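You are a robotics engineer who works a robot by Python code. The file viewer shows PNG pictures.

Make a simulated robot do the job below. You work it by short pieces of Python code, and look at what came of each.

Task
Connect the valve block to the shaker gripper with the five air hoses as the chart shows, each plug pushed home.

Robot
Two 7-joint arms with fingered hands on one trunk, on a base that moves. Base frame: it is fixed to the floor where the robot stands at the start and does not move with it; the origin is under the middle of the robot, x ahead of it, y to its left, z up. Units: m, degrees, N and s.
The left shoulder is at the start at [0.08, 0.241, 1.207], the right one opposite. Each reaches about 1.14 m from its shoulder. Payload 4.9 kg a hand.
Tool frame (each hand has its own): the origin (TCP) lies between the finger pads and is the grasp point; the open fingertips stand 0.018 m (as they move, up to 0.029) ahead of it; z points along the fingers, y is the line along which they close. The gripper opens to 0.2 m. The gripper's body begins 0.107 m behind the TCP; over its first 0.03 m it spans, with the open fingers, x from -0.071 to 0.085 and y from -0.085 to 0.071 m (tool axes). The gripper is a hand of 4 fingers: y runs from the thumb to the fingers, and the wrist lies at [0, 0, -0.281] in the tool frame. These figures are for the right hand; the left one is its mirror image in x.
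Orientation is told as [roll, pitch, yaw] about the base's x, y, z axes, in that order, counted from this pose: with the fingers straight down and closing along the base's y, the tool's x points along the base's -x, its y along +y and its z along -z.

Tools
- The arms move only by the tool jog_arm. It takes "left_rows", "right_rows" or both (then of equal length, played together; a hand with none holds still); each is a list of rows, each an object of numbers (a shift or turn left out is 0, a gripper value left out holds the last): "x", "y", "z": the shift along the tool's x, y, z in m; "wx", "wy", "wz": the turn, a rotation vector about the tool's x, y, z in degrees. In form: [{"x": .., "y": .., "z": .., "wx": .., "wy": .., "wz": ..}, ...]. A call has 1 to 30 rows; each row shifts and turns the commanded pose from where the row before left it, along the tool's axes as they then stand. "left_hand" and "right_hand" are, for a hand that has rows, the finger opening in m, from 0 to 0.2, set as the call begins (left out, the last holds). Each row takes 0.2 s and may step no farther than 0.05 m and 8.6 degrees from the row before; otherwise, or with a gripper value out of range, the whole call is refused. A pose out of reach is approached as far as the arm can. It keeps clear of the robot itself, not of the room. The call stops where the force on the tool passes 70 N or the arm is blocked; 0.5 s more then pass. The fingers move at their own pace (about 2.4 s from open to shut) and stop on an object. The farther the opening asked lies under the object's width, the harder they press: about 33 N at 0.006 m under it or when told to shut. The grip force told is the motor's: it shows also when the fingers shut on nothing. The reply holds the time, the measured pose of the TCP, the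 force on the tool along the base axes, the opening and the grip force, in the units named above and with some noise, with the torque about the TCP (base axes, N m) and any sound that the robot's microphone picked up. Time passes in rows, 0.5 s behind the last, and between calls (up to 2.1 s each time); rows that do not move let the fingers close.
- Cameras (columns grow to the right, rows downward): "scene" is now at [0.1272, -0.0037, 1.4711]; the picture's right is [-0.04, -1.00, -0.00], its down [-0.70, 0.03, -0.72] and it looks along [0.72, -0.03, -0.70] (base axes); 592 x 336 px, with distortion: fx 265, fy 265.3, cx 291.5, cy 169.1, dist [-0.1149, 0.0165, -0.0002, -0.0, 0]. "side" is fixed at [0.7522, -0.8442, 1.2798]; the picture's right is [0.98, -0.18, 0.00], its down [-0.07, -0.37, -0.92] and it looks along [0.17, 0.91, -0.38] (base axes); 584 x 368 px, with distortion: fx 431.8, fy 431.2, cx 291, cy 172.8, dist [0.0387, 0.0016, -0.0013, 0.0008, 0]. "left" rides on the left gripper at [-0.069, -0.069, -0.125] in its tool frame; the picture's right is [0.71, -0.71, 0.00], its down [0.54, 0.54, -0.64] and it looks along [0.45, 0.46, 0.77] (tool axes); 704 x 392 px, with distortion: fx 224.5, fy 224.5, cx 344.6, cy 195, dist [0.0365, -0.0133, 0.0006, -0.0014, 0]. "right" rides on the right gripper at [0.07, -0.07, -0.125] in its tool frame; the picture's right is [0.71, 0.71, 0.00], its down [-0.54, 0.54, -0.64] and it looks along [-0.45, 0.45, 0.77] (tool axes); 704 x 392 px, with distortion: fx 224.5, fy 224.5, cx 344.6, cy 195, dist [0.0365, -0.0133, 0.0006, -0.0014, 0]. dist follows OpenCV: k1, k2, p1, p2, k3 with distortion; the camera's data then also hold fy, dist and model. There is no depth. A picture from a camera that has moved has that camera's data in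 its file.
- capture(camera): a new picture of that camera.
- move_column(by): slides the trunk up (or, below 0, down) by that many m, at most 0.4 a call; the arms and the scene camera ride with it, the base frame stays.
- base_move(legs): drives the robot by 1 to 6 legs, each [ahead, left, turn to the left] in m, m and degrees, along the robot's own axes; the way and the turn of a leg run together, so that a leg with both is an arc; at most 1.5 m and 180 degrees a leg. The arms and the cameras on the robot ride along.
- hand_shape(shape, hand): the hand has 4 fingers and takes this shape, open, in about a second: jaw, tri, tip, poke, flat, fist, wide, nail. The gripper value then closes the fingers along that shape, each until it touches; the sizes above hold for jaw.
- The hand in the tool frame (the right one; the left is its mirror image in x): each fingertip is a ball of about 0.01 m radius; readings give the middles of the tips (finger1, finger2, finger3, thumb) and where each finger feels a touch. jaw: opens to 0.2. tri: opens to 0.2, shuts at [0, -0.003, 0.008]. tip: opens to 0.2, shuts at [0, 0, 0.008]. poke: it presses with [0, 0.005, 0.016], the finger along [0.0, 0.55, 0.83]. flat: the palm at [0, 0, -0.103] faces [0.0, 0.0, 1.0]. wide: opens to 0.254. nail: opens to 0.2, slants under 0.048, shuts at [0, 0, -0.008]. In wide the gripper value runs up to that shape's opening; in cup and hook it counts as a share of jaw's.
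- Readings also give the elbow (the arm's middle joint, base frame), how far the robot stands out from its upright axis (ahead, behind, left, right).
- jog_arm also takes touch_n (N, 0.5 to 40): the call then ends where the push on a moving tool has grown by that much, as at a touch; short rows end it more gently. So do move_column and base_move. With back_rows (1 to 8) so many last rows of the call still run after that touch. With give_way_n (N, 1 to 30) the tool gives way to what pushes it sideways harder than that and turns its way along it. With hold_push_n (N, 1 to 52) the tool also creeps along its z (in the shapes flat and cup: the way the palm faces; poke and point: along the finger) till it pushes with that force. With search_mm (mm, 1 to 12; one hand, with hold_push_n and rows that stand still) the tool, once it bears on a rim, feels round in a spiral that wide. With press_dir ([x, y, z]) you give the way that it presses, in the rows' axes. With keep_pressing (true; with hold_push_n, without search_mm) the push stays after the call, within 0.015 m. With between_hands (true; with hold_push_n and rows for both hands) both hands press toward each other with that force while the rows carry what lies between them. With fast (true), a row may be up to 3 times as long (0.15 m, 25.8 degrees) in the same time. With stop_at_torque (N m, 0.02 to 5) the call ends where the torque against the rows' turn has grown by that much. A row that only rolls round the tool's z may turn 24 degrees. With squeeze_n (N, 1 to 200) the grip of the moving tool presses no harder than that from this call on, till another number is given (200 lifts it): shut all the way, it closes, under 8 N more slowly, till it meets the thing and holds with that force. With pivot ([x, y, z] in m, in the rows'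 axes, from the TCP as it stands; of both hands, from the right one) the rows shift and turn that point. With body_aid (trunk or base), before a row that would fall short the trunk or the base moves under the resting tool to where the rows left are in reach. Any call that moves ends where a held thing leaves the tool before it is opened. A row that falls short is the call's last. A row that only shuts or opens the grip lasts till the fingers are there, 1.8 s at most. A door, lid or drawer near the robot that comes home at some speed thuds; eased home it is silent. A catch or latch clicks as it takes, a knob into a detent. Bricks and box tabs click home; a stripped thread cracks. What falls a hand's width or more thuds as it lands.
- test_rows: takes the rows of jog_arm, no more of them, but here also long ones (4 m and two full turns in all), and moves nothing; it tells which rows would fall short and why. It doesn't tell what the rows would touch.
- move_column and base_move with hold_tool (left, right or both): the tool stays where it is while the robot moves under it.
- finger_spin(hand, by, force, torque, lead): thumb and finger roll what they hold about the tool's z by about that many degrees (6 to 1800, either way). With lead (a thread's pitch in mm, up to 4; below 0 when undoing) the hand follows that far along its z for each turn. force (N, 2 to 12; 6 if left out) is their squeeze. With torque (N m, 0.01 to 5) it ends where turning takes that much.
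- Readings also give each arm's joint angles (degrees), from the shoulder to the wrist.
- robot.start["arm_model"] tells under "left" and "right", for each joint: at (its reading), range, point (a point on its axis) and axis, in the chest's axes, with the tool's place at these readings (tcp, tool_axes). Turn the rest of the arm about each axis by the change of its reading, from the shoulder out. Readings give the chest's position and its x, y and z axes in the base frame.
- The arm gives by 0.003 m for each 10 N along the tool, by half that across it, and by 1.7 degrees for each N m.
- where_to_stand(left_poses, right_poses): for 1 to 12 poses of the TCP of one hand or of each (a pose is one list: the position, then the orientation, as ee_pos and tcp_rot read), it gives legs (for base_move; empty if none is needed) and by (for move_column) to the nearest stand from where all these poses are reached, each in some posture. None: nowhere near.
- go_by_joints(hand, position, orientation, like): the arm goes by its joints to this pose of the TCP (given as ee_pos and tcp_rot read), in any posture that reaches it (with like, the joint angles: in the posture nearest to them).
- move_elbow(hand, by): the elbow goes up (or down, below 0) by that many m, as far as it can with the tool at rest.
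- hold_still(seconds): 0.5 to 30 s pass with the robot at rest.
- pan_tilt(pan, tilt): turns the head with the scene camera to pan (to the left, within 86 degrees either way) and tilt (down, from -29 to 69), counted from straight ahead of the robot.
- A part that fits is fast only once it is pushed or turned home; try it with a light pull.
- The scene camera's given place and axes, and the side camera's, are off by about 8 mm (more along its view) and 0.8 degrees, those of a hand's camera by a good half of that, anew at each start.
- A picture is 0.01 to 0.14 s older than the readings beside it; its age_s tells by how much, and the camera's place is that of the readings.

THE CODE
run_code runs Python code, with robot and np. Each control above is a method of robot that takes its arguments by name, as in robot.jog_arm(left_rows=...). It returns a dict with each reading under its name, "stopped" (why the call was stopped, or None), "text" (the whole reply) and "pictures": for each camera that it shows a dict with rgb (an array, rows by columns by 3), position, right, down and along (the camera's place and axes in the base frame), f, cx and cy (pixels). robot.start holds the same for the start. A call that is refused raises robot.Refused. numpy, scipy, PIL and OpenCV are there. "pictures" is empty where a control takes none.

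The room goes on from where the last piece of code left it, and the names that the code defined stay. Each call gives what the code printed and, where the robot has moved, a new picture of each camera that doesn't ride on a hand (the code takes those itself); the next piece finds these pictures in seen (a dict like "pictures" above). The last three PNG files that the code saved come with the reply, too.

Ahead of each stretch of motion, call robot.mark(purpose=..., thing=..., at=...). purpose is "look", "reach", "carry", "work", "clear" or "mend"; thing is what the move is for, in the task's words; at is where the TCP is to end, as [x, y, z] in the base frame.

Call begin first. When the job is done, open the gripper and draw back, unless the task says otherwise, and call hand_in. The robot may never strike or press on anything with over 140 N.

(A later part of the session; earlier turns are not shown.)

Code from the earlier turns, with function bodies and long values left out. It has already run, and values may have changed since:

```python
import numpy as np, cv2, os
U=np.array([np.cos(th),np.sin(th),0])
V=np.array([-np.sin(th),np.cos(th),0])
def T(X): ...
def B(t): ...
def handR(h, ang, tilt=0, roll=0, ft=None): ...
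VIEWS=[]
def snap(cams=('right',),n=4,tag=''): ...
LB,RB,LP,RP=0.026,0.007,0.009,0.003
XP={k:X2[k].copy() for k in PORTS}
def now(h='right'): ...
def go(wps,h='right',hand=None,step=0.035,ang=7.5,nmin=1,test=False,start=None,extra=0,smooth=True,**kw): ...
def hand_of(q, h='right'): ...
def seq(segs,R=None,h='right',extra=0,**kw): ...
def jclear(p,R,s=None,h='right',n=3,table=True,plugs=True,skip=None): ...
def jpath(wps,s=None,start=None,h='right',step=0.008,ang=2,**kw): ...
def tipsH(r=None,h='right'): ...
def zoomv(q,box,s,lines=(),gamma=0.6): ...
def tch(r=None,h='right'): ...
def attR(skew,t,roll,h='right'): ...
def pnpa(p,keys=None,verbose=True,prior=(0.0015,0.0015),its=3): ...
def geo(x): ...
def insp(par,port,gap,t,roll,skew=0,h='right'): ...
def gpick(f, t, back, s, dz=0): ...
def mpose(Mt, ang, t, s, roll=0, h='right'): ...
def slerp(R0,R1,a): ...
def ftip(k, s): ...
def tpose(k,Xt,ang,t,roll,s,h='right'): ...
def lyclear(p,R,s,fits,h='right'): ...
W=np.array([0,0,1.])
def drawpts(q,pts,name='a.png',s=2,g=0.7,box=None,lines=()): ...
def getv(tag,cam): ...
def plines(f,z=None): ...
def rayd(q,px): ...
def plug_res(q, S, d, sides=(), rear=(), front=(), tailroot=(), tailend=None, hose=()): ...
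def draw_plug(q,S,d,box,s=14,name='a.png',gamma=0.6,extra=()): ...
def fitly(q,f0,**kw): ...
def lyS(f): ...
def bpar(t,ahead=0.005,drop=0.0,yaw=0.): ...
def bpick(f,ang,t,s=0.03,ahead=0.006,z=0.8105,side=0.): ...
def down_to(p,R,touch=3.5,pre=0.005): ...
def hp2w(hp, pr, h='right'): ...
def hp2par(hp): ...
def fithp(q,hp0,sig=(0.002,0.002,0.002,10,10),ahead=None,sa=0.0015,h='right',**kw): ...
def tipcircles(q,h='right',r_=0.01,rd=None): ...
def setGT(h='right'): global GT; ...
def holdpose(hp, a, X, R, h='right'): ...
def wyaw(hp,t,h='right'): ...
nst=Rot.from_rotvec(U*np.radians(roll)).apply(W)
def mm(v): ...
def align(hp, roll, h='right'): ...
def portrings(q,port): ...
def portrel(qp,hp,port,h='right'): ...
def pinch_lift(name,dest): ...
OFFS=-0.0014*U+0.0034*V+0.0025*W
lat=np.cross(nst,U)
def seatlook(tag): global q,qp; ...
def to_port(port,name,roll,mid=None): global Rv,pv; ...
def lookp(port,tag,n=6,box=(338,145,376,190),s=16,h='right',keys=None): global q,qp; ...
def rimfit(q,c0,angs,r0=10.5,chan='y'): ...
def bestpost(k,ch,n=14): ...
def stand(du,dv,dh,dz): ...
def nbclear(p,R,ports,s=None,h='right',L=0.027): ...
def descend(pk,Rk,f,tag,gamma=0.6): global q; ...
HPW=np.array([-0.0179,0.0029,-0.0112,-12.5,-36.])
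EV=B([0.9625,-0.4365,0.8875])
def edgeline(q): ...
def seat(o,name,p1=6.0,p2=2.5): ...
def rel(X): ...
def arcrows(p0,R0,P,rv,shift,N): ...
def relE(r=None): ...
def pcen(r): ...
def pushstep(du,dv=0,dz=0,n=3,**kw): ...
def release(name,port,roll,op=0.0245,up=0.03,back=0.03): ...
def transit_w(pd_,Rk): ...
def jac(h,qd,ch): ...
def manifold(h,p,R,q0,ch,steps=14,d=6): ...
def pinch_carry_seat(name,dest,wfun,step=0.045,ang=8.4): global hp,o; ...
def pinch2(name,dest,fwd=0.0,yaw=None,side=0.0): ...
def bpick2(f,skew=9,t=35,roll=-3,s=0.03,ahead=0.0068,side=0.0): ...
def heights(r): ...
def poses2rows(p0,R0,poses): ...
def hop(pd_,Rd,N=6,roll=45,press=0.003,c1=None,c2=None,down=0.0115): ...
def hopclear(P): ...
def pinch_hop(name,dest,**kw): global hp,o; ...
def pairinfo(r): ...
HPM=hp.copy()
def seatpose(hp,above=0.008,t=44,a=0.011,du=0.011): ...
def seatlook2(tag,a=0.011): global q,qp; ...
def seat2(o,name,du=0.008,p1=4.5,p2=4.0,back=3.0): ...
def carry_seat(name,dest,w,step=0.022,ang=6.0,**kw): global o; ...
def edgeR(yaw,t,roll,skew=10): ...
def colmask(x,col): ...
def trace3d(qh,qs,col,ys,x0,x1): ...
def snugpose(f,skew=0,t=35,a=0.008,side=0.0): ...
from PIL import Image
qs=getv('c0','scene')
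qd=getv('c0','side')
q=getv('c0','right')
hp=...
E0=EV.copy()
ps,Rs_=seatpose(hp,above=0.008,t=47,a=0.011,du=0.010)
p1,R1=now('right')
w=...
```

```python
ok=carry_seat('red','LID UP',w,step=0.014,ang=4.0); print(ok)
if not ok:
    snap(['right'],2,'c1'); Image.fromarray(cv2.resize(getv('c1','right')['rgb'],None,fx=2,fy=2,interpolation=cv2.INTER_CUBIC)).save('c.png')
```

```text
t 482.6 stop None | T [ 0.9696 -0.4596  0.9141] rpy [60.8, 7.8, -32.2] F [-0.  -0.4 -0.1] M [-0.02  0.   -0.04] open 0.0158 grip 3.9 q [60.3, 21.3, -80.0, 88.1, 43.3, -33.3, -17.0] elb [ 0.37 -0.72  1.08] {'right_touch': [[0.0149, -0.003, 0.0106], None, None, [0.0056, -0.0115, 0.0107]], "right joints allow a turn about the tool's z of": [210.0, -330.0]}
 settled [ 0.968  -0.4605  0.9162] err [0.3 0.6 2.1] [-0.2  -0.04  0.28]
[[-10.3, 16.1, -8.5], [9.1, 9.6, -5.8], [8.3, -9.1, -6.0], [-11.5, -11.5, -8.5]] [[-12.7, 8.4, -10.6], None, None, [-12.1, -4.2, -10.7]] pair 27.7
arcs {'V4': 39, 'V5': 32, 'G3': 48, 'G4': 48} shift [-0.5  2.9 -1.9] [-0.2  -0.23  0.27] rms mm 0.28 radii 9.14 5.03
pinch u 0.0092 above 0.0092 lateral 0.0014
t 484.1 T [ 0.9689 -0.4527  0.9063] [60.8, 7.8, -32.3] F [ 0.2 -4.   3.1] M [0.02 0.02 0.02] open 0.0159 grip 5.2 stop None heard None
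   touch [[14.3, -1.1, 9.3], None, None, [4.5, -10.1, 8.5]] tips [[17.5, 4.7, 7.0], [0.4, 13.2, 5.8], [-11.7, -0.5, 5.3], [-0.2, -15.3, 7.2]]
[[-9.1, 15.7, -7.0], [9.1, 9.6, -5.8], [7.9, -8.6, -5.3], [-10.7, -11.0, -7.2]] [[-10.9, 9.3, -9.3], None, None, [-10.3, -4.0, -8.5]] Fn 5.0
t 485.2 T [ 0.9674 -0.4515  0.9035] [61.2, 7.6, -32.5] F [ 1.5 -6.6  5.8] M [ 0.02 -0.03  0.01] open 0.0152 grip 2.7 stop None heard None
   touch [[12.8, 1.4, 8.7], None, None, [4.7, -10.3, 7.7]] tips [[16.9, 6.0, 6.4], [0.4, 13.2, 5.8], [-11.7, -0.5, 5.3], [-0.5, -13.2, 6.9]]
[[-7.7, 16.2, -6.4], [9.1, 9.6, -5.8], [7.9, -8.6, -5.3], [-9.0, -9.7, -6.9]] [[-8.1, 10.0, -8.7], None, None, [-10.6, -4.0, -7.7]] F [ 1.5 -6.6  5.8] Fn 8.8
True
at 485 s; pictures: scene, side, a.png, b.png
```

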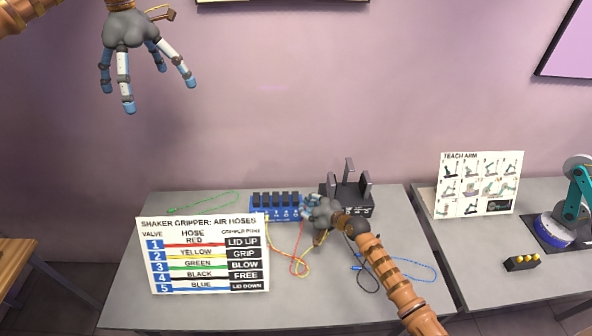

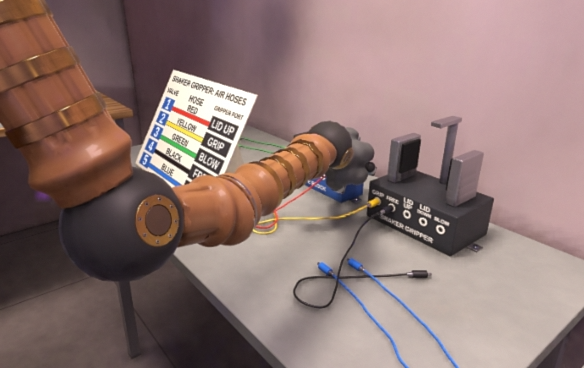

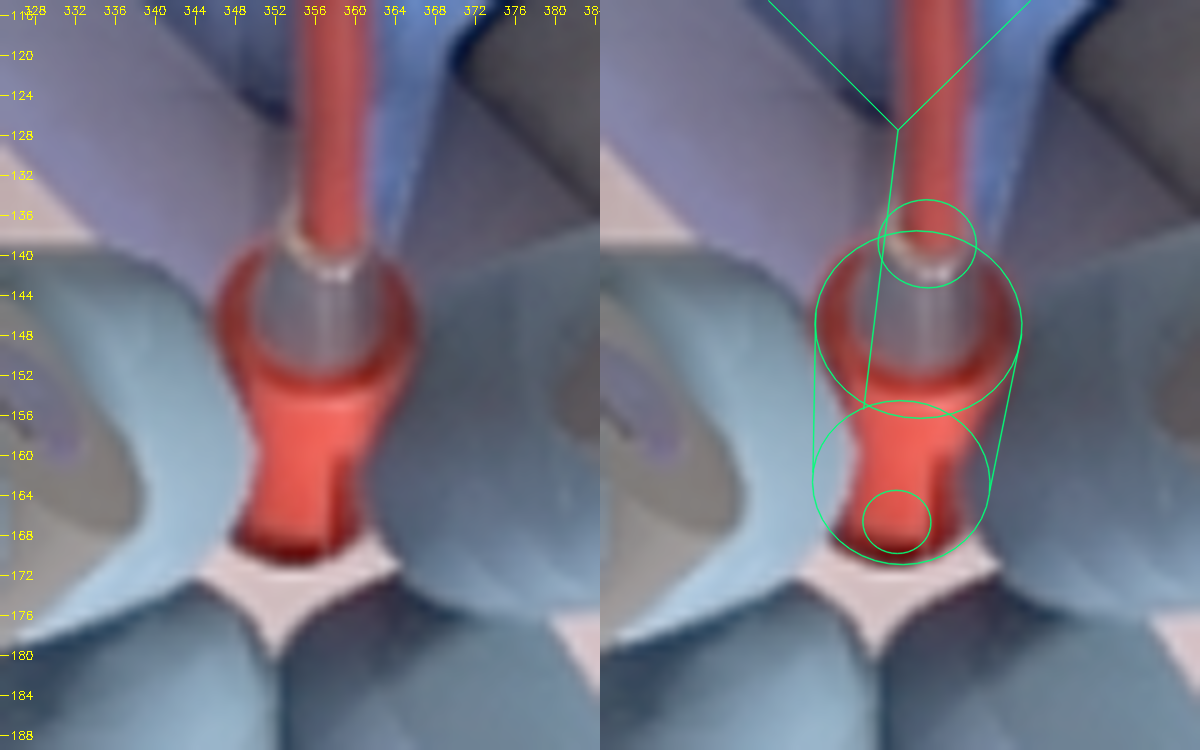

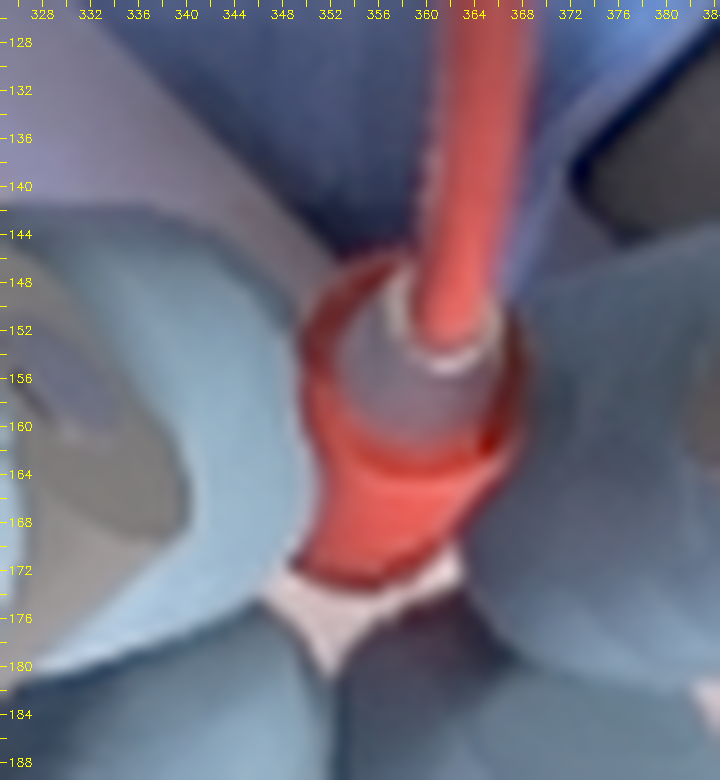

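```python
tags=[(i,v['tag']) for i,v in enumerate(VIEWS) if v['cam']=='right' and ('seat' in v['tag'] or 'pre' in v['tag'] or 'G2' in v['tag'] or 'V2' in v['tag'])]
for i,t in tags:
    r=VIEWS[i]['read']
    try:
        tp=np.array(r['right_fingertips'])
        print(i,t,r['time_s'],'open',r['right_opening'],'grip',r['right_gripper_force'],np.round(tipsH(r),1)[[0,3]].tolist(),tch(r),'pair %.1f'%(1000*np.linalg.norm(tp[0]-tp[3])),'F',np.round(T(np.array(r['right_force'])),1))
    except Exception as e: print(i,t,e)
```

```text
21 G1 pre 30.0 open 0.0265 grip 16.4 [[-6.5, 7.2, 0.2], [-9.2, -9.6, -3.2]] [None, [8.5, 7.9, -10.4], None, None] pair 17.4 F [0.5 0.2 0.2]
53 station press 55.0 open 0.0087 grip 7.1 [[-81.5, 80.8, -7.3], [-8.5, -8.5, -8.0]] [None, [4.2, 4.5, -9.2], None, [-4.0, -4.5, -10.0]] pair 115.3 F [0.6 0.3 2. ]
54 station press2 56.0 open 0.0087 grip 7.5 [[-81.5, 80.8, -7.3], [-8.5, -8.5, -8.0]] [None, [4.3, 4.7, -10.5], None, [-7.4, -3.8, -12.0]] pair 115.3 F [ 1.6 -1.1  6. ]
55 G1 pre2 58.2 open 0.0088 grip 6.8 [[-81.5, 80.8, -7.3], [-8.5, -8.5, -8.0]] [None, [4.0, 4.1, -10.5], [85.6, -83.1, -12.1], [-4.0, -4.4, -10.5]] pair 115.3 F [ 0.  -0.1  5.3]
101 station nail press 116.7 open 0.0074 grip 3.9 [[-88.3, 89.0, -0.9], [-8.6, -9.3, 7.6]] [None, [4.6, 6.4, 8.5], None, [-4.5, -4.9, 7.1]] pair 126.9 F [-0.   0.1  0.3]
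102 station nail press2 119.0 open 0.0078 grip 4.0 [[-88.3, 89.0, -0.9], [-8.7, -9.3, 9.2]] [None, [5.5, 7.1, 6.5], None, [-5.3, -2.5, 3.9]] pair 126.9 F [ 3.  -0.3  6. ]
104 G1 pre nail 125.4 open 0.0071 grip 4.3 [[-88.3, 89.0, -0.9], [-9.3, -8.3, 8.2]] [None, [6.2, 5.3, 6.6], [103.9, -104.7, 11.6], [-4.5, -4.3, 6.7]] pair 125.7 F [-4.5  1.2 11. ]
135 y2 above V2 186.0 open 0.0101 grip 14.5 [[-82.4, 82.0, -5.4], [-9.3, -9.8, -6.7]] [None, [4.1, 4.2, -9.1], None, [-5.9, -4.2, -8.4]] pair 117.4 F [-0.5 -0.2  0.1]
138 V2 a 188.6 open 0.0089 grip 2.9 [[-92.4, 93.3, 1.8], [-7.7, -7.7, -6.5]] [None, None, [69.1, -69.2, 41.1], None] pair 132.1 F [ 0.2 -0.1  0.1]
161 V1 pre 228.2 open 0.0048 grip 9.9 [[-9.3, 7.4, -9.5], [-13.3, -13.4, -7.7]] [] pair 21.3 F [ 0.2 -0.7  0.2]
166 red saddle pre 230.3 open 0.0146 grip 0.0 [[-11.1, 11.5, -7.8], [-12.2, -12.4, -8.5]] [None, None, None, [-17.3, -8.5, -19.1]] pair 24.0 F [-0.2 -0.4  0.3]
185 V1 pre2 253.6 open 0.0197 grip 8.1 [[-7.5, 15.4, -6.1], [-11.1, -11.2, -6.9]] [[-8.1, 8.6, -6.7], None, None, [-11.6, -4.8, -9.4]] pair 26.9 F [-0.9  1.2  1.3]
195 rake pre 259.5 open 0.0122 grip 0.1 [[-10.5, 11.1, -8.2], [-11.7, -11.2, -8.0]] [] pair 22.4 F [ 1.  -0.5  0.2]
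197 red pre4 264.8 open 0.02 grip 0.1 [[-14.1, 13.2, -7.7], [-13.7, -13.2, -8.1]] [] pair 26.3 F [-0.1 -0.3 -0.1]
209 seat pre 287.9 open 0.0198 grip 5.9 [[-8.1, 14.0, -5.8], [-12.6, -11.6, -6.1]] [[-9.0, 7.7, -7.8], None, None, [-12.5, -6.3, -9.9]] pair 26.0 F [-0.5 -0.1  0.4]
211 seat 1 291.8 open 0.0175 grip 9.4 [[-6.2, 15.6, -5.6], [-9.8, -10.3, -6.1]] [[-5.2, 9.5, -6.4], None, None, [-8.9, -3.7, -6.7]] pair 26.1 F [-1.2 -4.5  3.6]
212 seat 2 293.2 open 0.0194 grip 3.1 [[-4.9, 17.2, -5.8], [-11.0, -12.0, -5.5]] [[-5.0, 12.8, -7.4], None, None, [-13.3, -7.5, -14.7]] pair 29.8 F [-1.4 -4.5 10. ]
213 seat 3 295.7 open 0.0159 grip 12.7 [[-4.5, 15.5, -5.7], [-10.7, -11.5, -7.3]] [[-4.2, 10.3, -5.7], None, None, [-7.6, -4.1, -7.1]] pair 27.7 F [ 0.6 -0.3 -0.1]
214 seat 3b 295.7 open 0.0159 grip 12.7 [[-4.5, 15.5, -5.7], [-10.7, -11.5, -7.3]] [[-4.2, 10.3, -5.7], None, None, [-7.6, -4.1, -7.1]] pair 27.7 F [ 0.6 -0.3 -0.1]
215 V1 pre3 299.0 open 0.0155 grip 12.6 [[-4.4, 16.7, -5.1], [-10.7, -11.5, -7.3]] [[-5.3, 9.5, -7.1], None, None, [-8.6, -5.2, -7.1]] pair 28.9 F [-0.8 -0.  -0.4]
226 y seat pre 321.0 open 0.0193 grip 6.0 [[-8.2, 14.7, -5.8], [-12.7, -11.5, -7.1]] [[-9.8, 7.8, -7.8], None, None, [-11.8, -5.4, -9.0]] pair 26.6 F [ 0.1 -0.   0.1]
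227 y seat 2 324.4 open 0.0207 grip 3.0 [[-9.9, 14.4, -6.4], [-13.3, -12.3, -6.3]] [[-10.3, 7.5, -10.3], None, [7.3, -5.6, -10.3], [-16.6, -8.6, -14.6]] pair 26.9 F [ 1.  -2.  -0.2]
232 V2 pre 330.2 open 0.0189 grip 8.4 [[-4.9, 12.0, -4.9], [-11.7, -12.4, -7.5]] [[-2.5, 8.6, -5.0], None, [3.9, -3.9, -5.6], [-9.2, -6.1, -5.1]] pair 25.5 F [ 1.  -0.1  0.1]
233 V2 3mm 331.2 open 0.0187 grip 8.0 [[-4.9, 12.0, -4.9], [-11.7, -12.4, -7.5]] [[-2.1, 7.1, -4.8], None, [3.5, -3.8, -5.7], [-8.2, -7.2, -5.1]] pair 25.5 F [ 0.7 -0.5 -0.4]
234 V2 touch 332.8 open 0.0191 grip 11.9 [[-5.2, 13.9, -4.8], [-11.0, -11.5, -7.6]] [[-2.3, 7.6, -5.8], None, [5.2, -2.9, -5.8], [-8.0, -7.8, -4.8]] pair 26.3 F [ 0.2 -1.1  0.3]
235 V2 touch b 332.8 open 0.0191 grip 11.9 [[-5.2, 13.9, -4.8], [-11.0, -11.5, -7.6]] [[-2.3, 7.6, -5.8], None, [5.2, -2.9, -5.8], [-8.0, -7.8, -4.8]] pair 26.3 F [ 0.2 -1.1  0.3]
237 V2 swung 335.2 open 0.0198 grip 12.6 [[-5.9, 13.2, -3.5], [-11.0, -11.5, -7.6]] [[-2.4, 7.6, -3.6], None, [4.2, -3.9, -5.5], [-8.6, -6.9, -4.9]] pair 25.6 F [-9. -4.  4.]
238 V2 push5 336.7 open 0.021 grip 23.5 [[-4.3, 12.9, -3.7], [-11.4, -11.0, -6.0]] [[-2.5, 7.5, -2.6], [3.5, 4.4, -7.6], [2.3, -4.6, -9.1], [-9.1, -6.6, -4.3]] pair 25.0 F [-16.   -6.8   7.3]
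239 V2 push9 338.4 open 0.0205 grip 14.0 [[-5.2, 13.6, -3.8], [-12.0, -12.1, -5.3]] [[-3.2, 5.4, -4.4], [8.3, 3.8, -9.4], [2.6, -5.6, -9.1], [-10.6, -7.4, -6.2]] pair 26.6 F [-15.8  -8.5  10.8]
240 V2 done 340.4 open 0.0203 grip 14.3 [[-5.2, 13.6, -3.8], [-11.6, -11.5, -5.5]] [[-3.9, 8.3, -4.1], [3.7, 5.9, -8.0], [1.1, -4.1, -5.6], [-8.7, -6.9, -5.4]] pair 25.9 F [ 4.2 -0.6  3.9]
248 kB seat pre 355.0 open 0.0182 grip 3.9 [[-8.8, 14.8, -6.5], [-13.1, -12.9, -7.3]] [[-12.1, 7.7, -9.0], None, None, [-12.7, -4.5, -9.5]] pair 28.1 F [-0.3 -0.1 -0.2]
249 kB seat 2 356.0 open 0.0173 grip 0.1 [[-14.2, 12.8, -9.1], [-14.1, -14.9, -7.0]] [None, None, None, [-18.0, -8.6, -12.6]] pair 27.8 F [-0.9 -1.9  0. ]
260 kB G2 a 369.6 open 0.0192 grip 13.1 [[-6.9, 14.4, -4.4], [-12.9, -13.3, -7.3]] [[-6.2, 9.0, -4.9], None, None, [-10.7, -5.9, -7.4]] pair 28.4 F [ 0.2 -0.   0.5]
261 kB G2 b 371.5 open 0.0191 grip 16.0 [[-6.9, 14.4, -4.4], [-12.9, -13.3, -7.3]] [[-6.4, 7.4, -5.1], None, None, [-10.5, -5.6, -6.7]] pair 28.4 F [0.3 0.9 2.7]
262 kB G2 c 372.4 open 0.0199 grip 23.7 [[-5.8, 12.9, -5.1], [-11.8, -12.2, -7.4]] [[-6.2, 7.7, -5.0], None, None, [-10.6, -6.9, -5.6]] pair 25.9 F [-5.  -0.8  0.2]
263 kB G2 d 373.4 open 0.0206 grip 24.1 [[-5.8, 12.9, -5.1], [-12.7, -12.9, -7.1]] [[-6.6, 7.7, -4.7], [2.1, 3.4, -6.0], None, [-10.8, -6.2, -6.0]] pair 26.8 F [-9.5  0.8  4.3]
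264 kB G2 e 374.5 open 0.0195 grip 23.9 [[-5.8, 12.9, -5.1], [-12.7, -12.9, -7.1]] [[-4.4, 8.2, -5.1], None, None, [-10.7, -5.6, -6.6]] pair 26.8 F [8.3 0.2 1.3]
267 G2 done 377.6 open 0.024 grip 0.0 [[-14.0, 15.7, -7.7], [-15.3, -15.7, -8.8]] [] pair 31.4 F [-0.3 -0.4  0.3]
335 red seat pre 482.6 open 0.0158 grip 3.9 [[-10.3, 16.1, -8.5], [-11.5, -11.5, -8.5]] [[-12.7, 8.4, -10.6], None, None, [-12.1, -4.2, -10.7]] pair 27.7 F [-0.  -0.4 -0.1]
336 red seated 485.2 open 0.0152 grip 2.7 [[-7.7, 16.2, -6.4], [-9.0, -9.7, -6.9]] [[-8.1, 10.0, -8.7], None, None, [-10.6, -4.0, -7.7]] pair 25.9 F [ 1.5 -6.6  5.8]
at 485 s; pictures: none, as the robot has not moved
```

```python
ims=[zoomv(VIEWS[i],(334,132,378,186),9) for i in (211,212,213,260,335,336)]
Image.fromarray(np.vstack([np.hstack(ims[:3]),np.hstack(ims[3:])])).save('b.png')
q=getv('red seated','right'); setGT()
hq=fithp(q,hp,ahead=0.008,sa=0.004,rear=[(349.3,154),(368.5,156),(351.5,148.2),(356,145.2),(366.5,162.3)],front=[(349,171.5),(354,173.5),(359.5,172.3)],tailend=(362,150.5))
qp=pnpa(q)[0]
S,d=hp2w(hq,hand_of(qp,'right')); print('S rel edge',(S-E0)@U,(S-E0)@nst,(S-E0)@lat,'dir',d@U,d@nst,d@lat)
draw_plug(qp,S,d,(325,115,385,190),s=10,extra=edgeline(qp))
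```

```text
hp [-19.3   4.6  -6.2  -6.6 -42.9] sd [1.  0.2 1.7 1.  0.7] | pinch ahead of shoulder 8.4, axis below tip line 7.2 | world yaw -6.3 pitch -0.5 rms 0.36
arcs {'V4': 48, 'V5': 48, 'G3': 36, 'G4': 48} shift [-0.4  3.5 -1.3] [-0.22 -0.18  0.17] rms mm 0.09 radii 9.16 5.02
S rel edge -0.004851649166474292 0.005694556805944798 0.001208888069847749 dir 0.9939365753400576 0.0691715644892326 -0.0854715090974154
at 485 s; pictures: b.png, a.png
```

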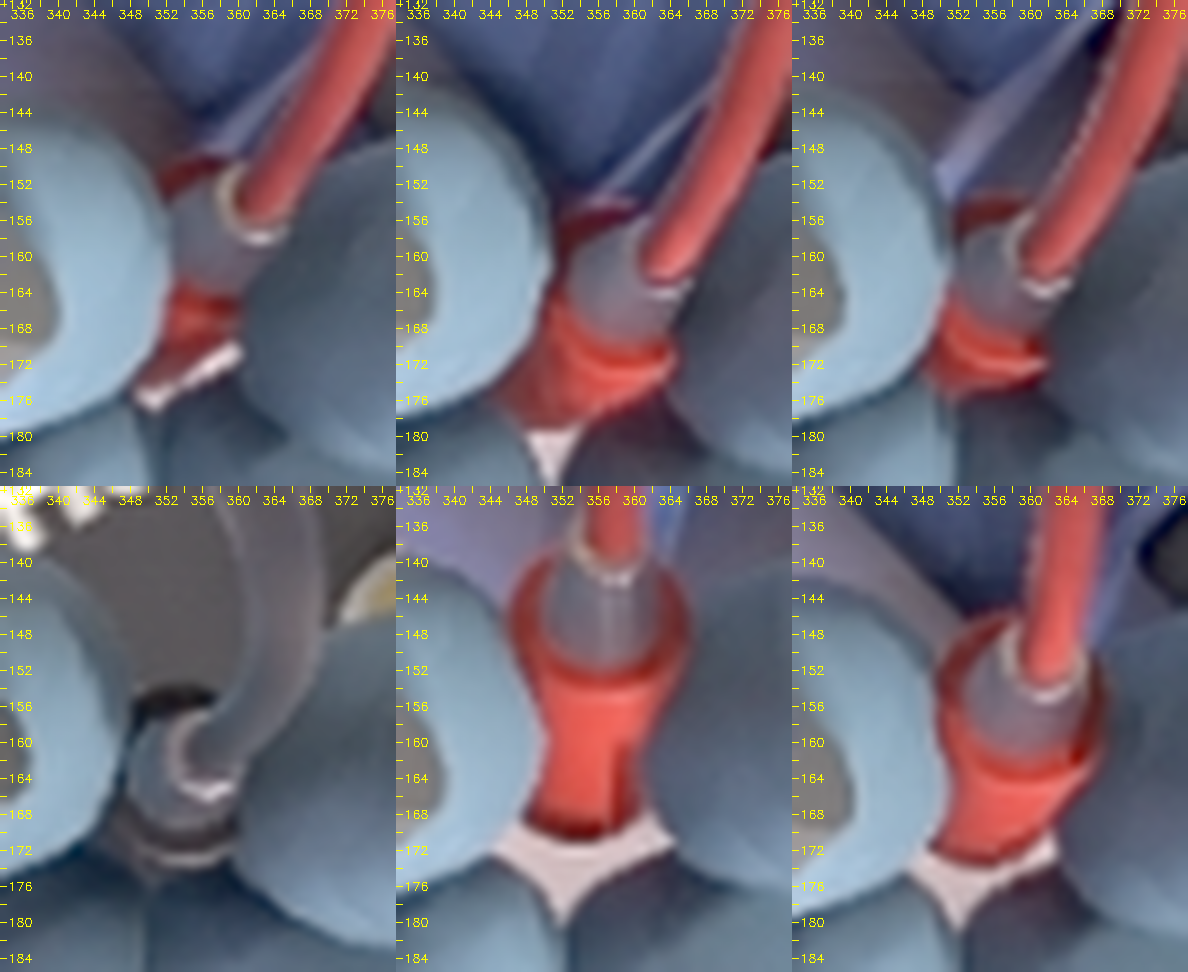

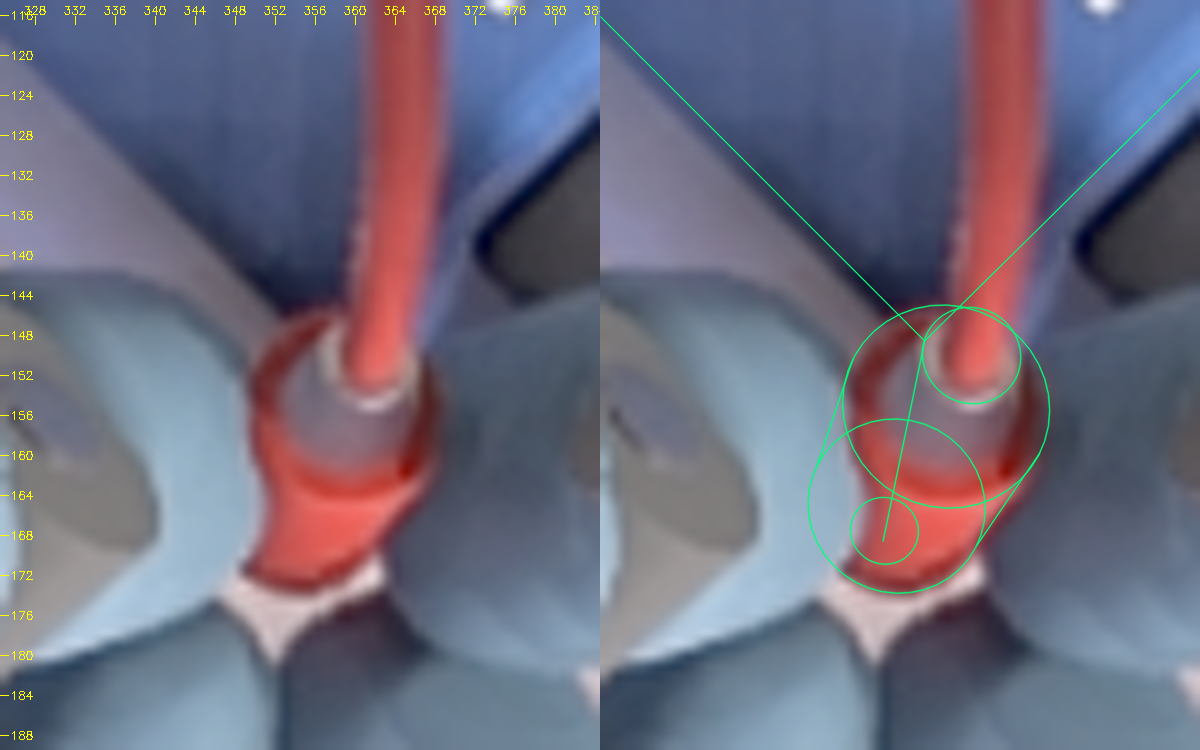

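```python
r=seq([(mm(-0.0035*nst-0.0015*U+0.0008*lat),4)],squeeze_n=3,touch_n=12)
pairinfo(r); print('Fn %.1f'%np.dot(r['right_force'],nst))
snap(['right'],3,'red seated2'); Image.fromarray(zoomv(getv('red seated2','right'),(325,125,385,190),12)).save('b.png')
```

```text
t 486.5 T [ 0.9657 -0.447   0.9021] [61.1, 7.5, -32.4] F [ 1.2 -4.2  6.4] M [ 0.03 -0.01  0.01] open 0.0152 grip 2.5 stop None heard None
   touch [[12.2, 3.1, 6.8], [0.0, 7.5, 10.3], None, [5.5, -9.6, 8.7]] tips [[16.5, 7.4, 6.6], [-1.7, 14.3, 6.1], [-11.7, -0.5, 5.3], [0.2, -14.7, 7.6]]
[[-6.4, 16.9, -6.6], [11.3, 8.9, -6.1], [7.9, -8.6, -5.3], [-10.5, -10.3, -7.6]] [[-6.4, 10.8, -6.8], [5.3, 5.3, -10.3], None, [-10.7, -2.9, -8.7]] pair 27.5
Fn 7.5
at 486 s; pictures: scene, side, b.png
```

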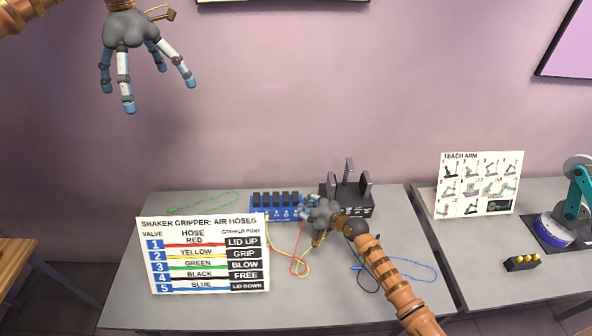

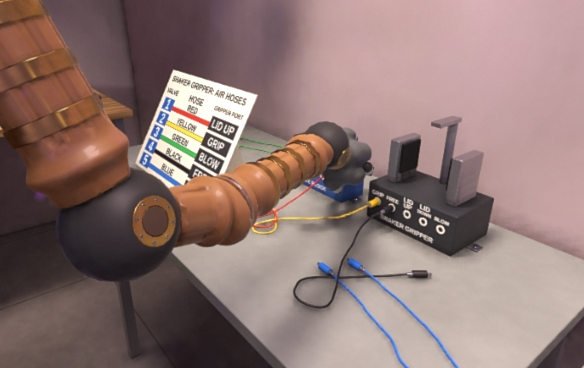

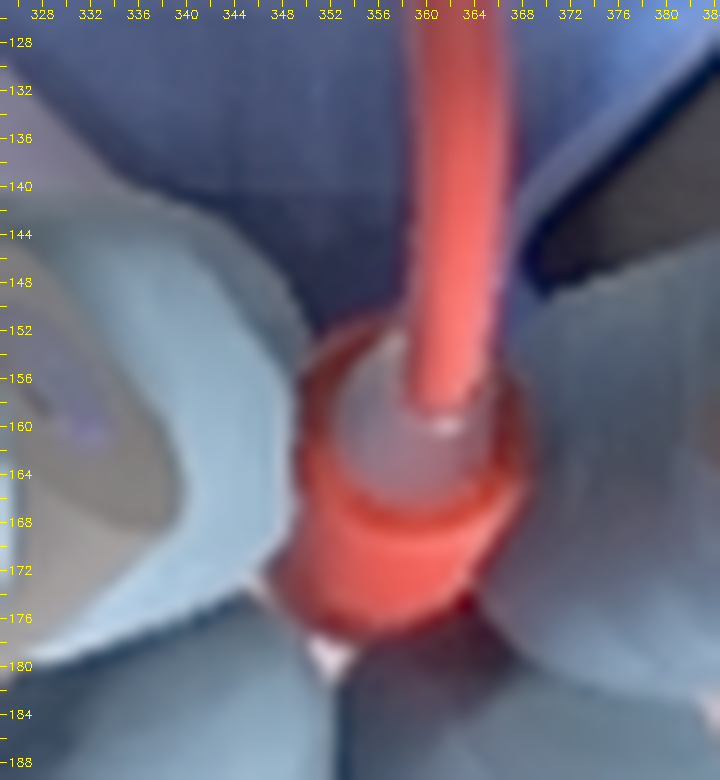

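```python
r=seq([(mm(-0.002*nst-0.001*U),3)],squeeze_n=3,touch_n=8)
pairinfo(r); print('Fn %.1f'%np.dot(r['right_force'],nst))
snap(['right'],3,'red seated3')
r=seq([((0,0,0),3)],right_hand=0.008,squeeze_n=18); pairinfo(r)
snap(['right'],3,'red seated4')
Image.fromarray(np.hstack([zoomv(getv(t,'right'),(330,130,380,190),12) for t in ('red seated3','red seated4')])).save('b.png')
```

```text
t 487.4 T [ 0.9639 -0.4479  0.9022] [61.2, 7.4, -32.6] F [ 3.9 -4.3  7.8] M [ 0.02 -0.07 -0.05] open 0.0152 grip 2.4 stop None heard None
   touch [[13.4, 2.9, 7.3], [0.2, 8.2, 11.0], None, [4.3, -12.0, 11.6]] tips [[17.0, 9.3, 6.5], [-1.5, 14.9, 5.9], [-11.7, -0.5, 5.3], [0.2, -14.7, 7.6]]
[[-5.4, 18.6, -6.5], [11.6, 9.5, -5.9], [7.9, -8.6, -5.3], [-10.5, -10.3, -7.6]] [[-7.4, 11.5, -7.3], [5.7, 5.9, -11.0], None, [-11.5, -5.4, -11.6]] pair 29.3
Fn 8.5
t 488.3 T [ 0.9639 -0.4479  0.9018] [61.3, 7.4, -32.6] F [ 3.2 -4.   8.2] M [ 0.03 -0.15 -0.06] open 0.0154 grip 18.2 stop None heard None
   touch [[10.9, 3.9, 5.5], [0.8, 8.9, 13.7], [-5.7, -0.3, 12.5], [3.4, -9.1, 6.9]] tips [[15.2, 8.9, 5.5], [-1.3, 13.3, 5.9], [-9.8, -1.2, 4.7], [0.0, -13.7, 6.8]]
[[-4.5, 17.0, -5.5], [10.3, 8.5, -5.9], [6.1, -7.8, -4.7], [-9.7, -9.7, -6.8]] [[-4.9, 10.5, -5.5], [5.7, 6.9, -13.7], [3.8, -4.2, -12.5], [-8.8, -4.0, -6.9]] pair 27.3
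at 488 s; pictures: scene, side, b.png
```

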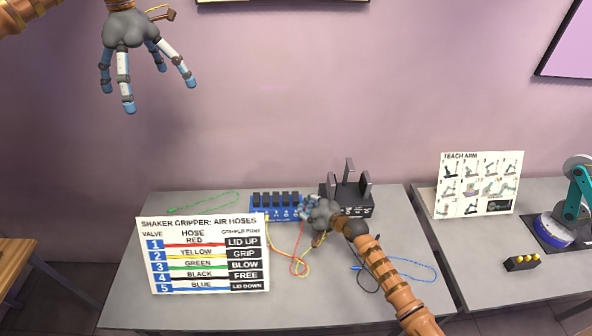

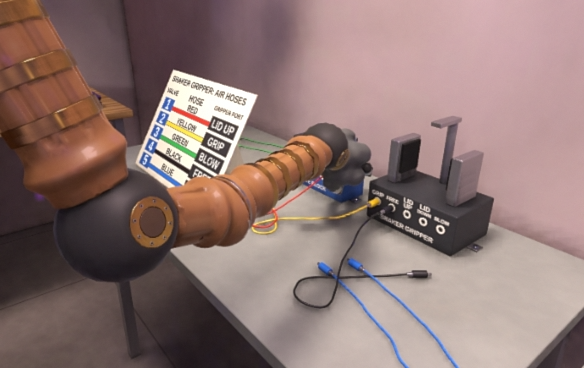

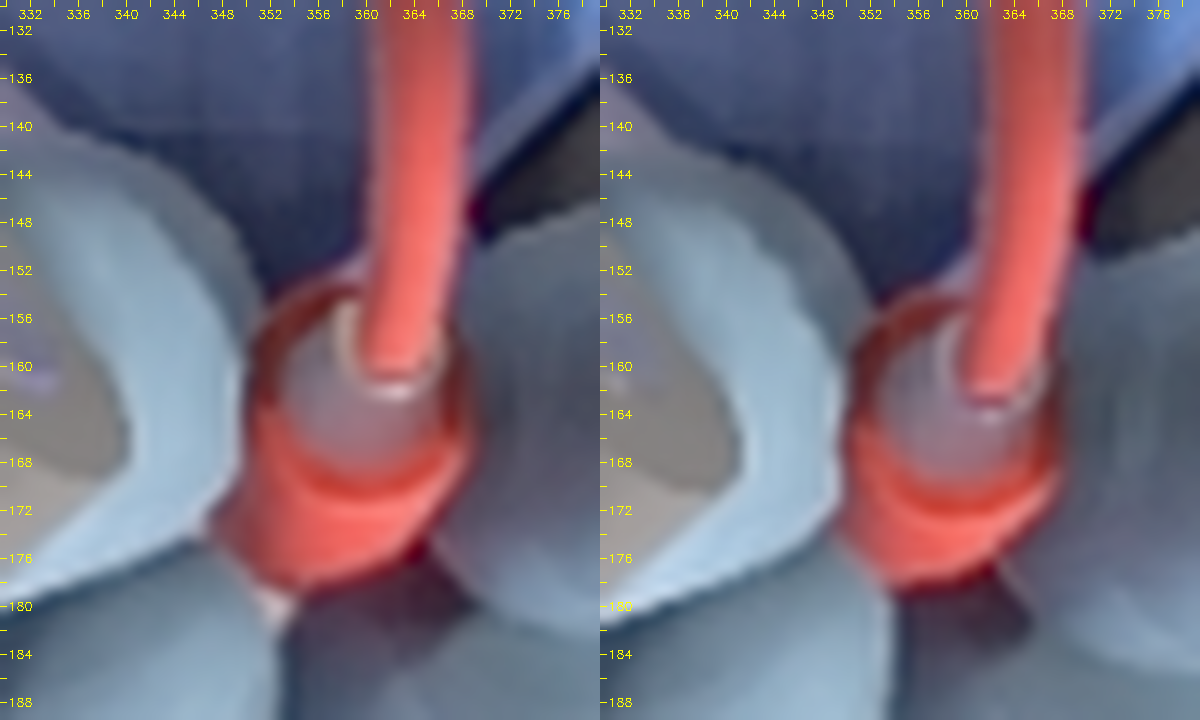

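```python
q=getv('red seated4','right'); setGT()
hp=fithp(q,hq,ahead=0.007,sa=0.003,rear=[(350.3,160.5),(352.3,156.2),(357.5,153.3),(359.5,173.3),(365.5,171.2)],front=[(354,178.6),(358,178.2)],tailroot=[(352.4,163),(359.5,169.8)],tailend=(362.2,159.8))
draw_plug(q,*hp2w(hp,hand_of(q,'right')),(335,135,380,190),s=14)
```

```text
hp [-14.7   5.   -3.7  -6.5 -46. ] sd [1.  0.2 1.6 1.9 0.6] | pinch ahead of shoulder 7.1, axis below tip line 3.7 | world yaw -3.9 pitch -2.1 rms 0.20
at 488 s; pictures: a.png
```

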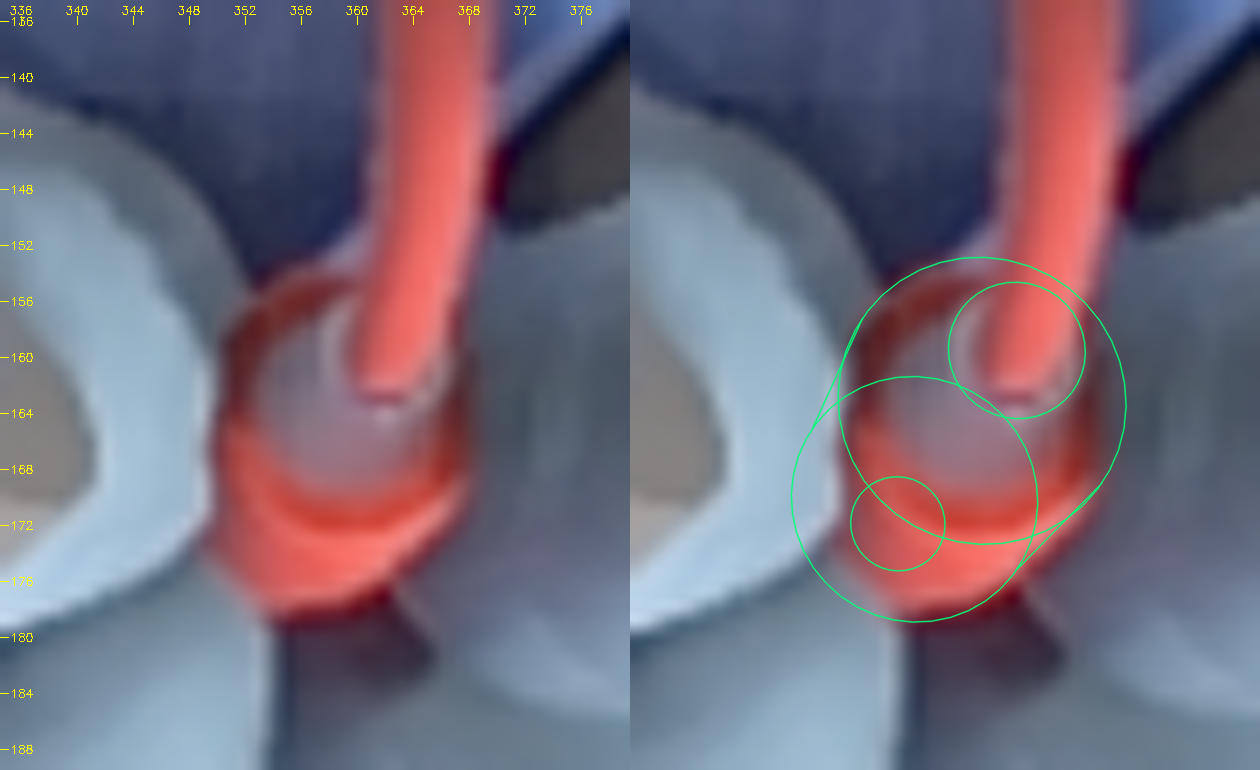

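```python
for roll in (0,15,30,40):
    Rv=align(hp,roll); pe,_=holdpose(hp,LB,XP['G3']+OFFS,Rv)
    print(roll,np.round(T(pe),4),jclear(pe,Rv,None,n=5))
roll=30; Rv=align(hp,roll); pv,_=holdpose(hp,LB+LP,XP['G3']+OFFS-0.009*U,Rv)
p1,R1=now('right'); print(T(p1),T(pv))
w=[(p1+0.011*nst-0.002*U,R1),(B([0.935,-0.475,0.915]),slerp(R1,Rv,0.2)),(B([0.915,-0.560,0.905]),slerp(R1,Rv,0.6)),(pv-0.005*U+0.004*V+0.018*W,Rv),(pv,Rv)]
print(jpath(w,None)); go(w,test=True)
```

```text
0 [ 0.9436 -0.6288  0.8621] [(-1.5, 'base', 'UL2'), (2.2, 'plugG2', 'LL1'), (39.7, 'plugG1', 'LL1'), (39.8, 'table', 'LR2'), (46.4, 'jawR', 'UR0')]
15 [ 0.9436 -0.632   0.8605] [(-1.5, 'base', 'UL2'), (7.0, 'plugG2', 'LL1'), (33.8, 'table', 'LR1'), (42.1, 'jawR', 'UR1'), (43.2, 'plugG1', 'LL1')]
30 [ 0.9436 -0.6347  0.8581] [(-1.5, 'base', 'UL2'), (11.8, 'plugG2', 'LL2'), (23.5, 'table', 'LR0'), (41.0, 'jawR', 'UR1'), (47.8, 'plugG1', 'LL1')]
40 [ 0.9436 -0.6362  0.8561] [(-1.5, 'base', 'UL2'), (14.9, 'table', 'LR0'), (15.0, 'plugG2', 'LL2'), (43.9, 'jawR', 'UR1'), (51.4, 'plugG1', 'LL1')]
[ 0.9628 -0.448   0.9018] [ 0.9256 -0.6347  0.8581]
[(5.7, 'valve', 'LR2', 0.03), (10.8, 'sol5', 'LL2', 0.03), (16.3, 'plugG2', 'LL2', 1.0), (16.5, 'base', 'UL2', 1.0), (23.5, 'table', 'LR0', 1.0)]
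8 every row is in reach
right fingertips at the last pose, as now bent (base frame): [[1.105, -0.099, 0.857], [1.12, -0.103, 0.861], [1.125, -0.116, 0.851], [1.114, -0.117, 0.839]]
at 488 s; pictures: scene, side
```

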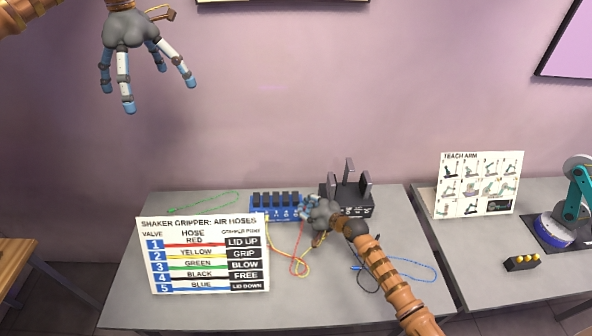

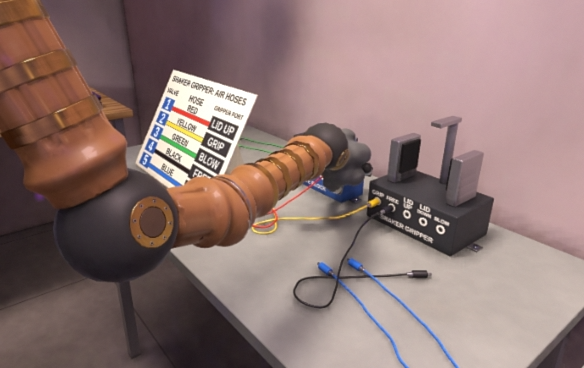

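```python
robot.mark(purpose='carry',thing='red hose plug to LID UP',at=pv.tolist())
r=go(w,step=0.028,ang=6); pairinfo(r); setGT()
e=lookp('G3','red G3 a',box=(335,138,380,190),s=14)
```

```text
t 491.5 stop None | T [ 0.9249 -0.6273  0.855 ] rpy [54.5, -6.1, -27.9] F [ 0.2 -0.2 -0.3] M [-0.01 -0.02  0.01] open 0.0142 grip 12.6 q [81.7, 28.8, -95.3, 86.1, 56.2, -33.5, -41.4] elb [ 0.32 -0.8   1.1 ] {'right_touch': [[0.0111, 0.0025, 0.0063], None, None, [0.0026, -0.0097, 0.007]], "right joints allow a turn about the tool's z of": [230.0, -310.0]}
 settled [ 0.9235 -0.629   0.8565] err [-2.1  5.8 -1.6] [-0.03  0.38  0.44]
[[-5.9, 16.3, -6.4], [6.9, 6.5, -4.5], [3.0, -6.3, -3.1], [-11.2, -11.0, -8.2]] [[-6.1, 9.6, -6.3], None, None, [-8.7, -5.0, -7.0]] pair 27.8
arcs {'G4': 26} shift [-0.2  2.  -3.7] [ 0.02 -0.    0.  ] rms mm 0.06 radii 9.09 5.11
tip rel port: depth -11.7 v 5.6 z -2.5 | yaw 0.7 pitch -0.6
at 492 s; pictures: scene, side, a.png
```

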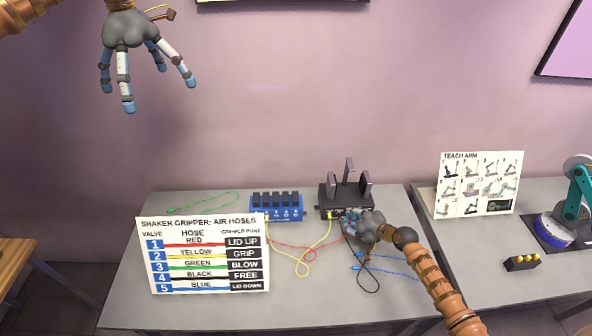

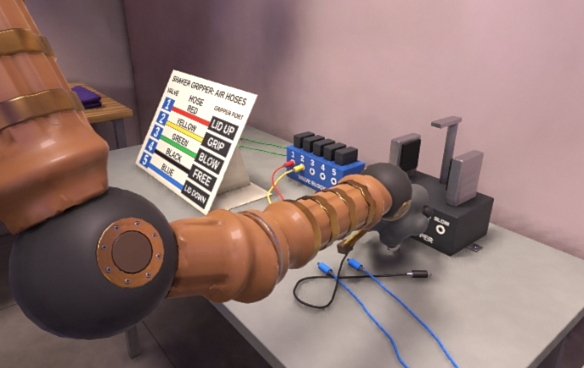

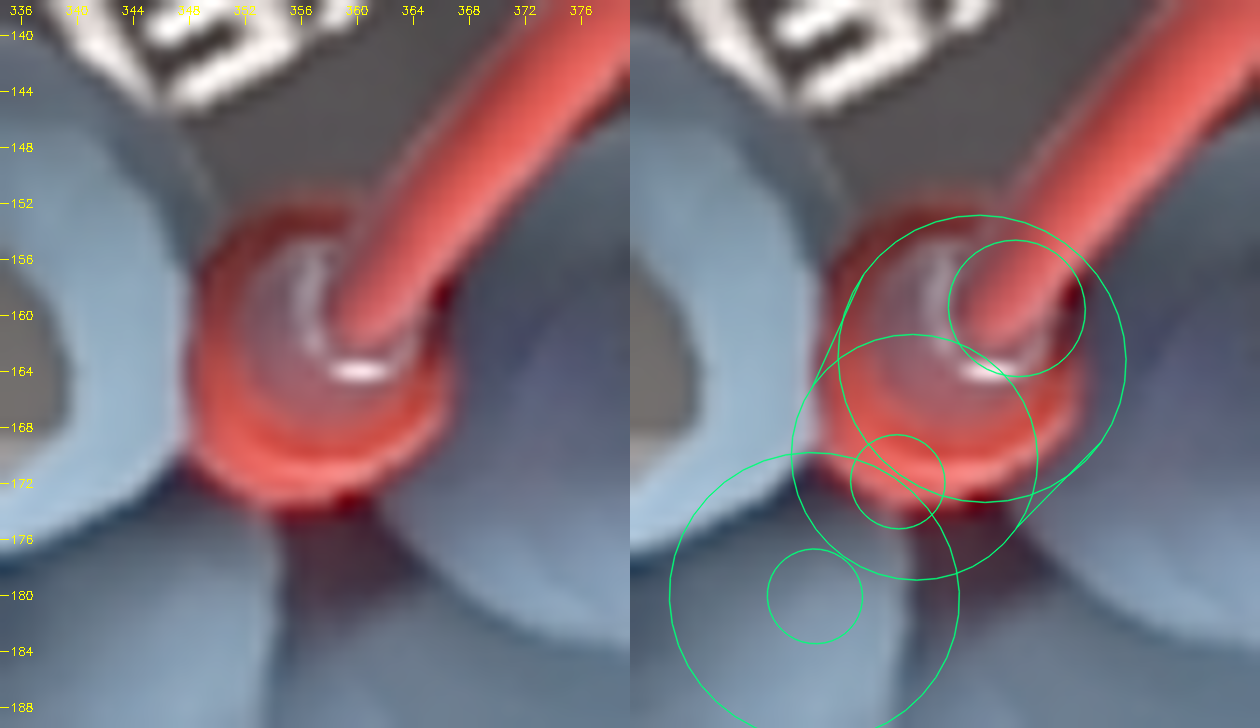

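```python
hp=fithp(q,hp,ahead=0.007,sa=0.003,rear=[(348.2,159),(350.5,154.3),(356,151.6),(357.5,171.9),(363.5,169.6)],front=[(350.5,172.3),(355,174.2),(360,173.2)],tailroot=[(350.8,162),(357.5,168.4),(353,156.2)],tailend=(360.2,159.7))
e=portrel(qp,hp,'G3')
draw_plug(qp,*hp2w(hp,hand_of(qp,'right')),(335,138,380,190),s=14,extra=portrings(qp,'G3'))
im=cv2.resize(q['rgb'],None,fx=2,fy=2,interpolation=cv2.INTER_CUBIC)
for k in XP:
    if k[0]=='G':
        for l in portrings(qp,k): cv2.polylines(im,[np.round((np.array(l)+0.5)*2*8-4).astype(np.int32)],False,(0,255,120),1,cv2.LINE_AA,3)
Image.fromarray(im).save('b.png')
```

```text
hp [-16.3   3.9  -3.2  -2.2 -51.9] sd [1.  0.1 1.5 1.2 0.5] | pinch ahead of shoulder 8.0, axis below tip line 3.5 | world yaw 6.0 pitch -3.8 rms 0.30
tip rel port: depth -13.3 v 8.3 z -5.9 | yaw 6.2 pitch -4.1
at 492 s; pictures: a.png, b.png
```

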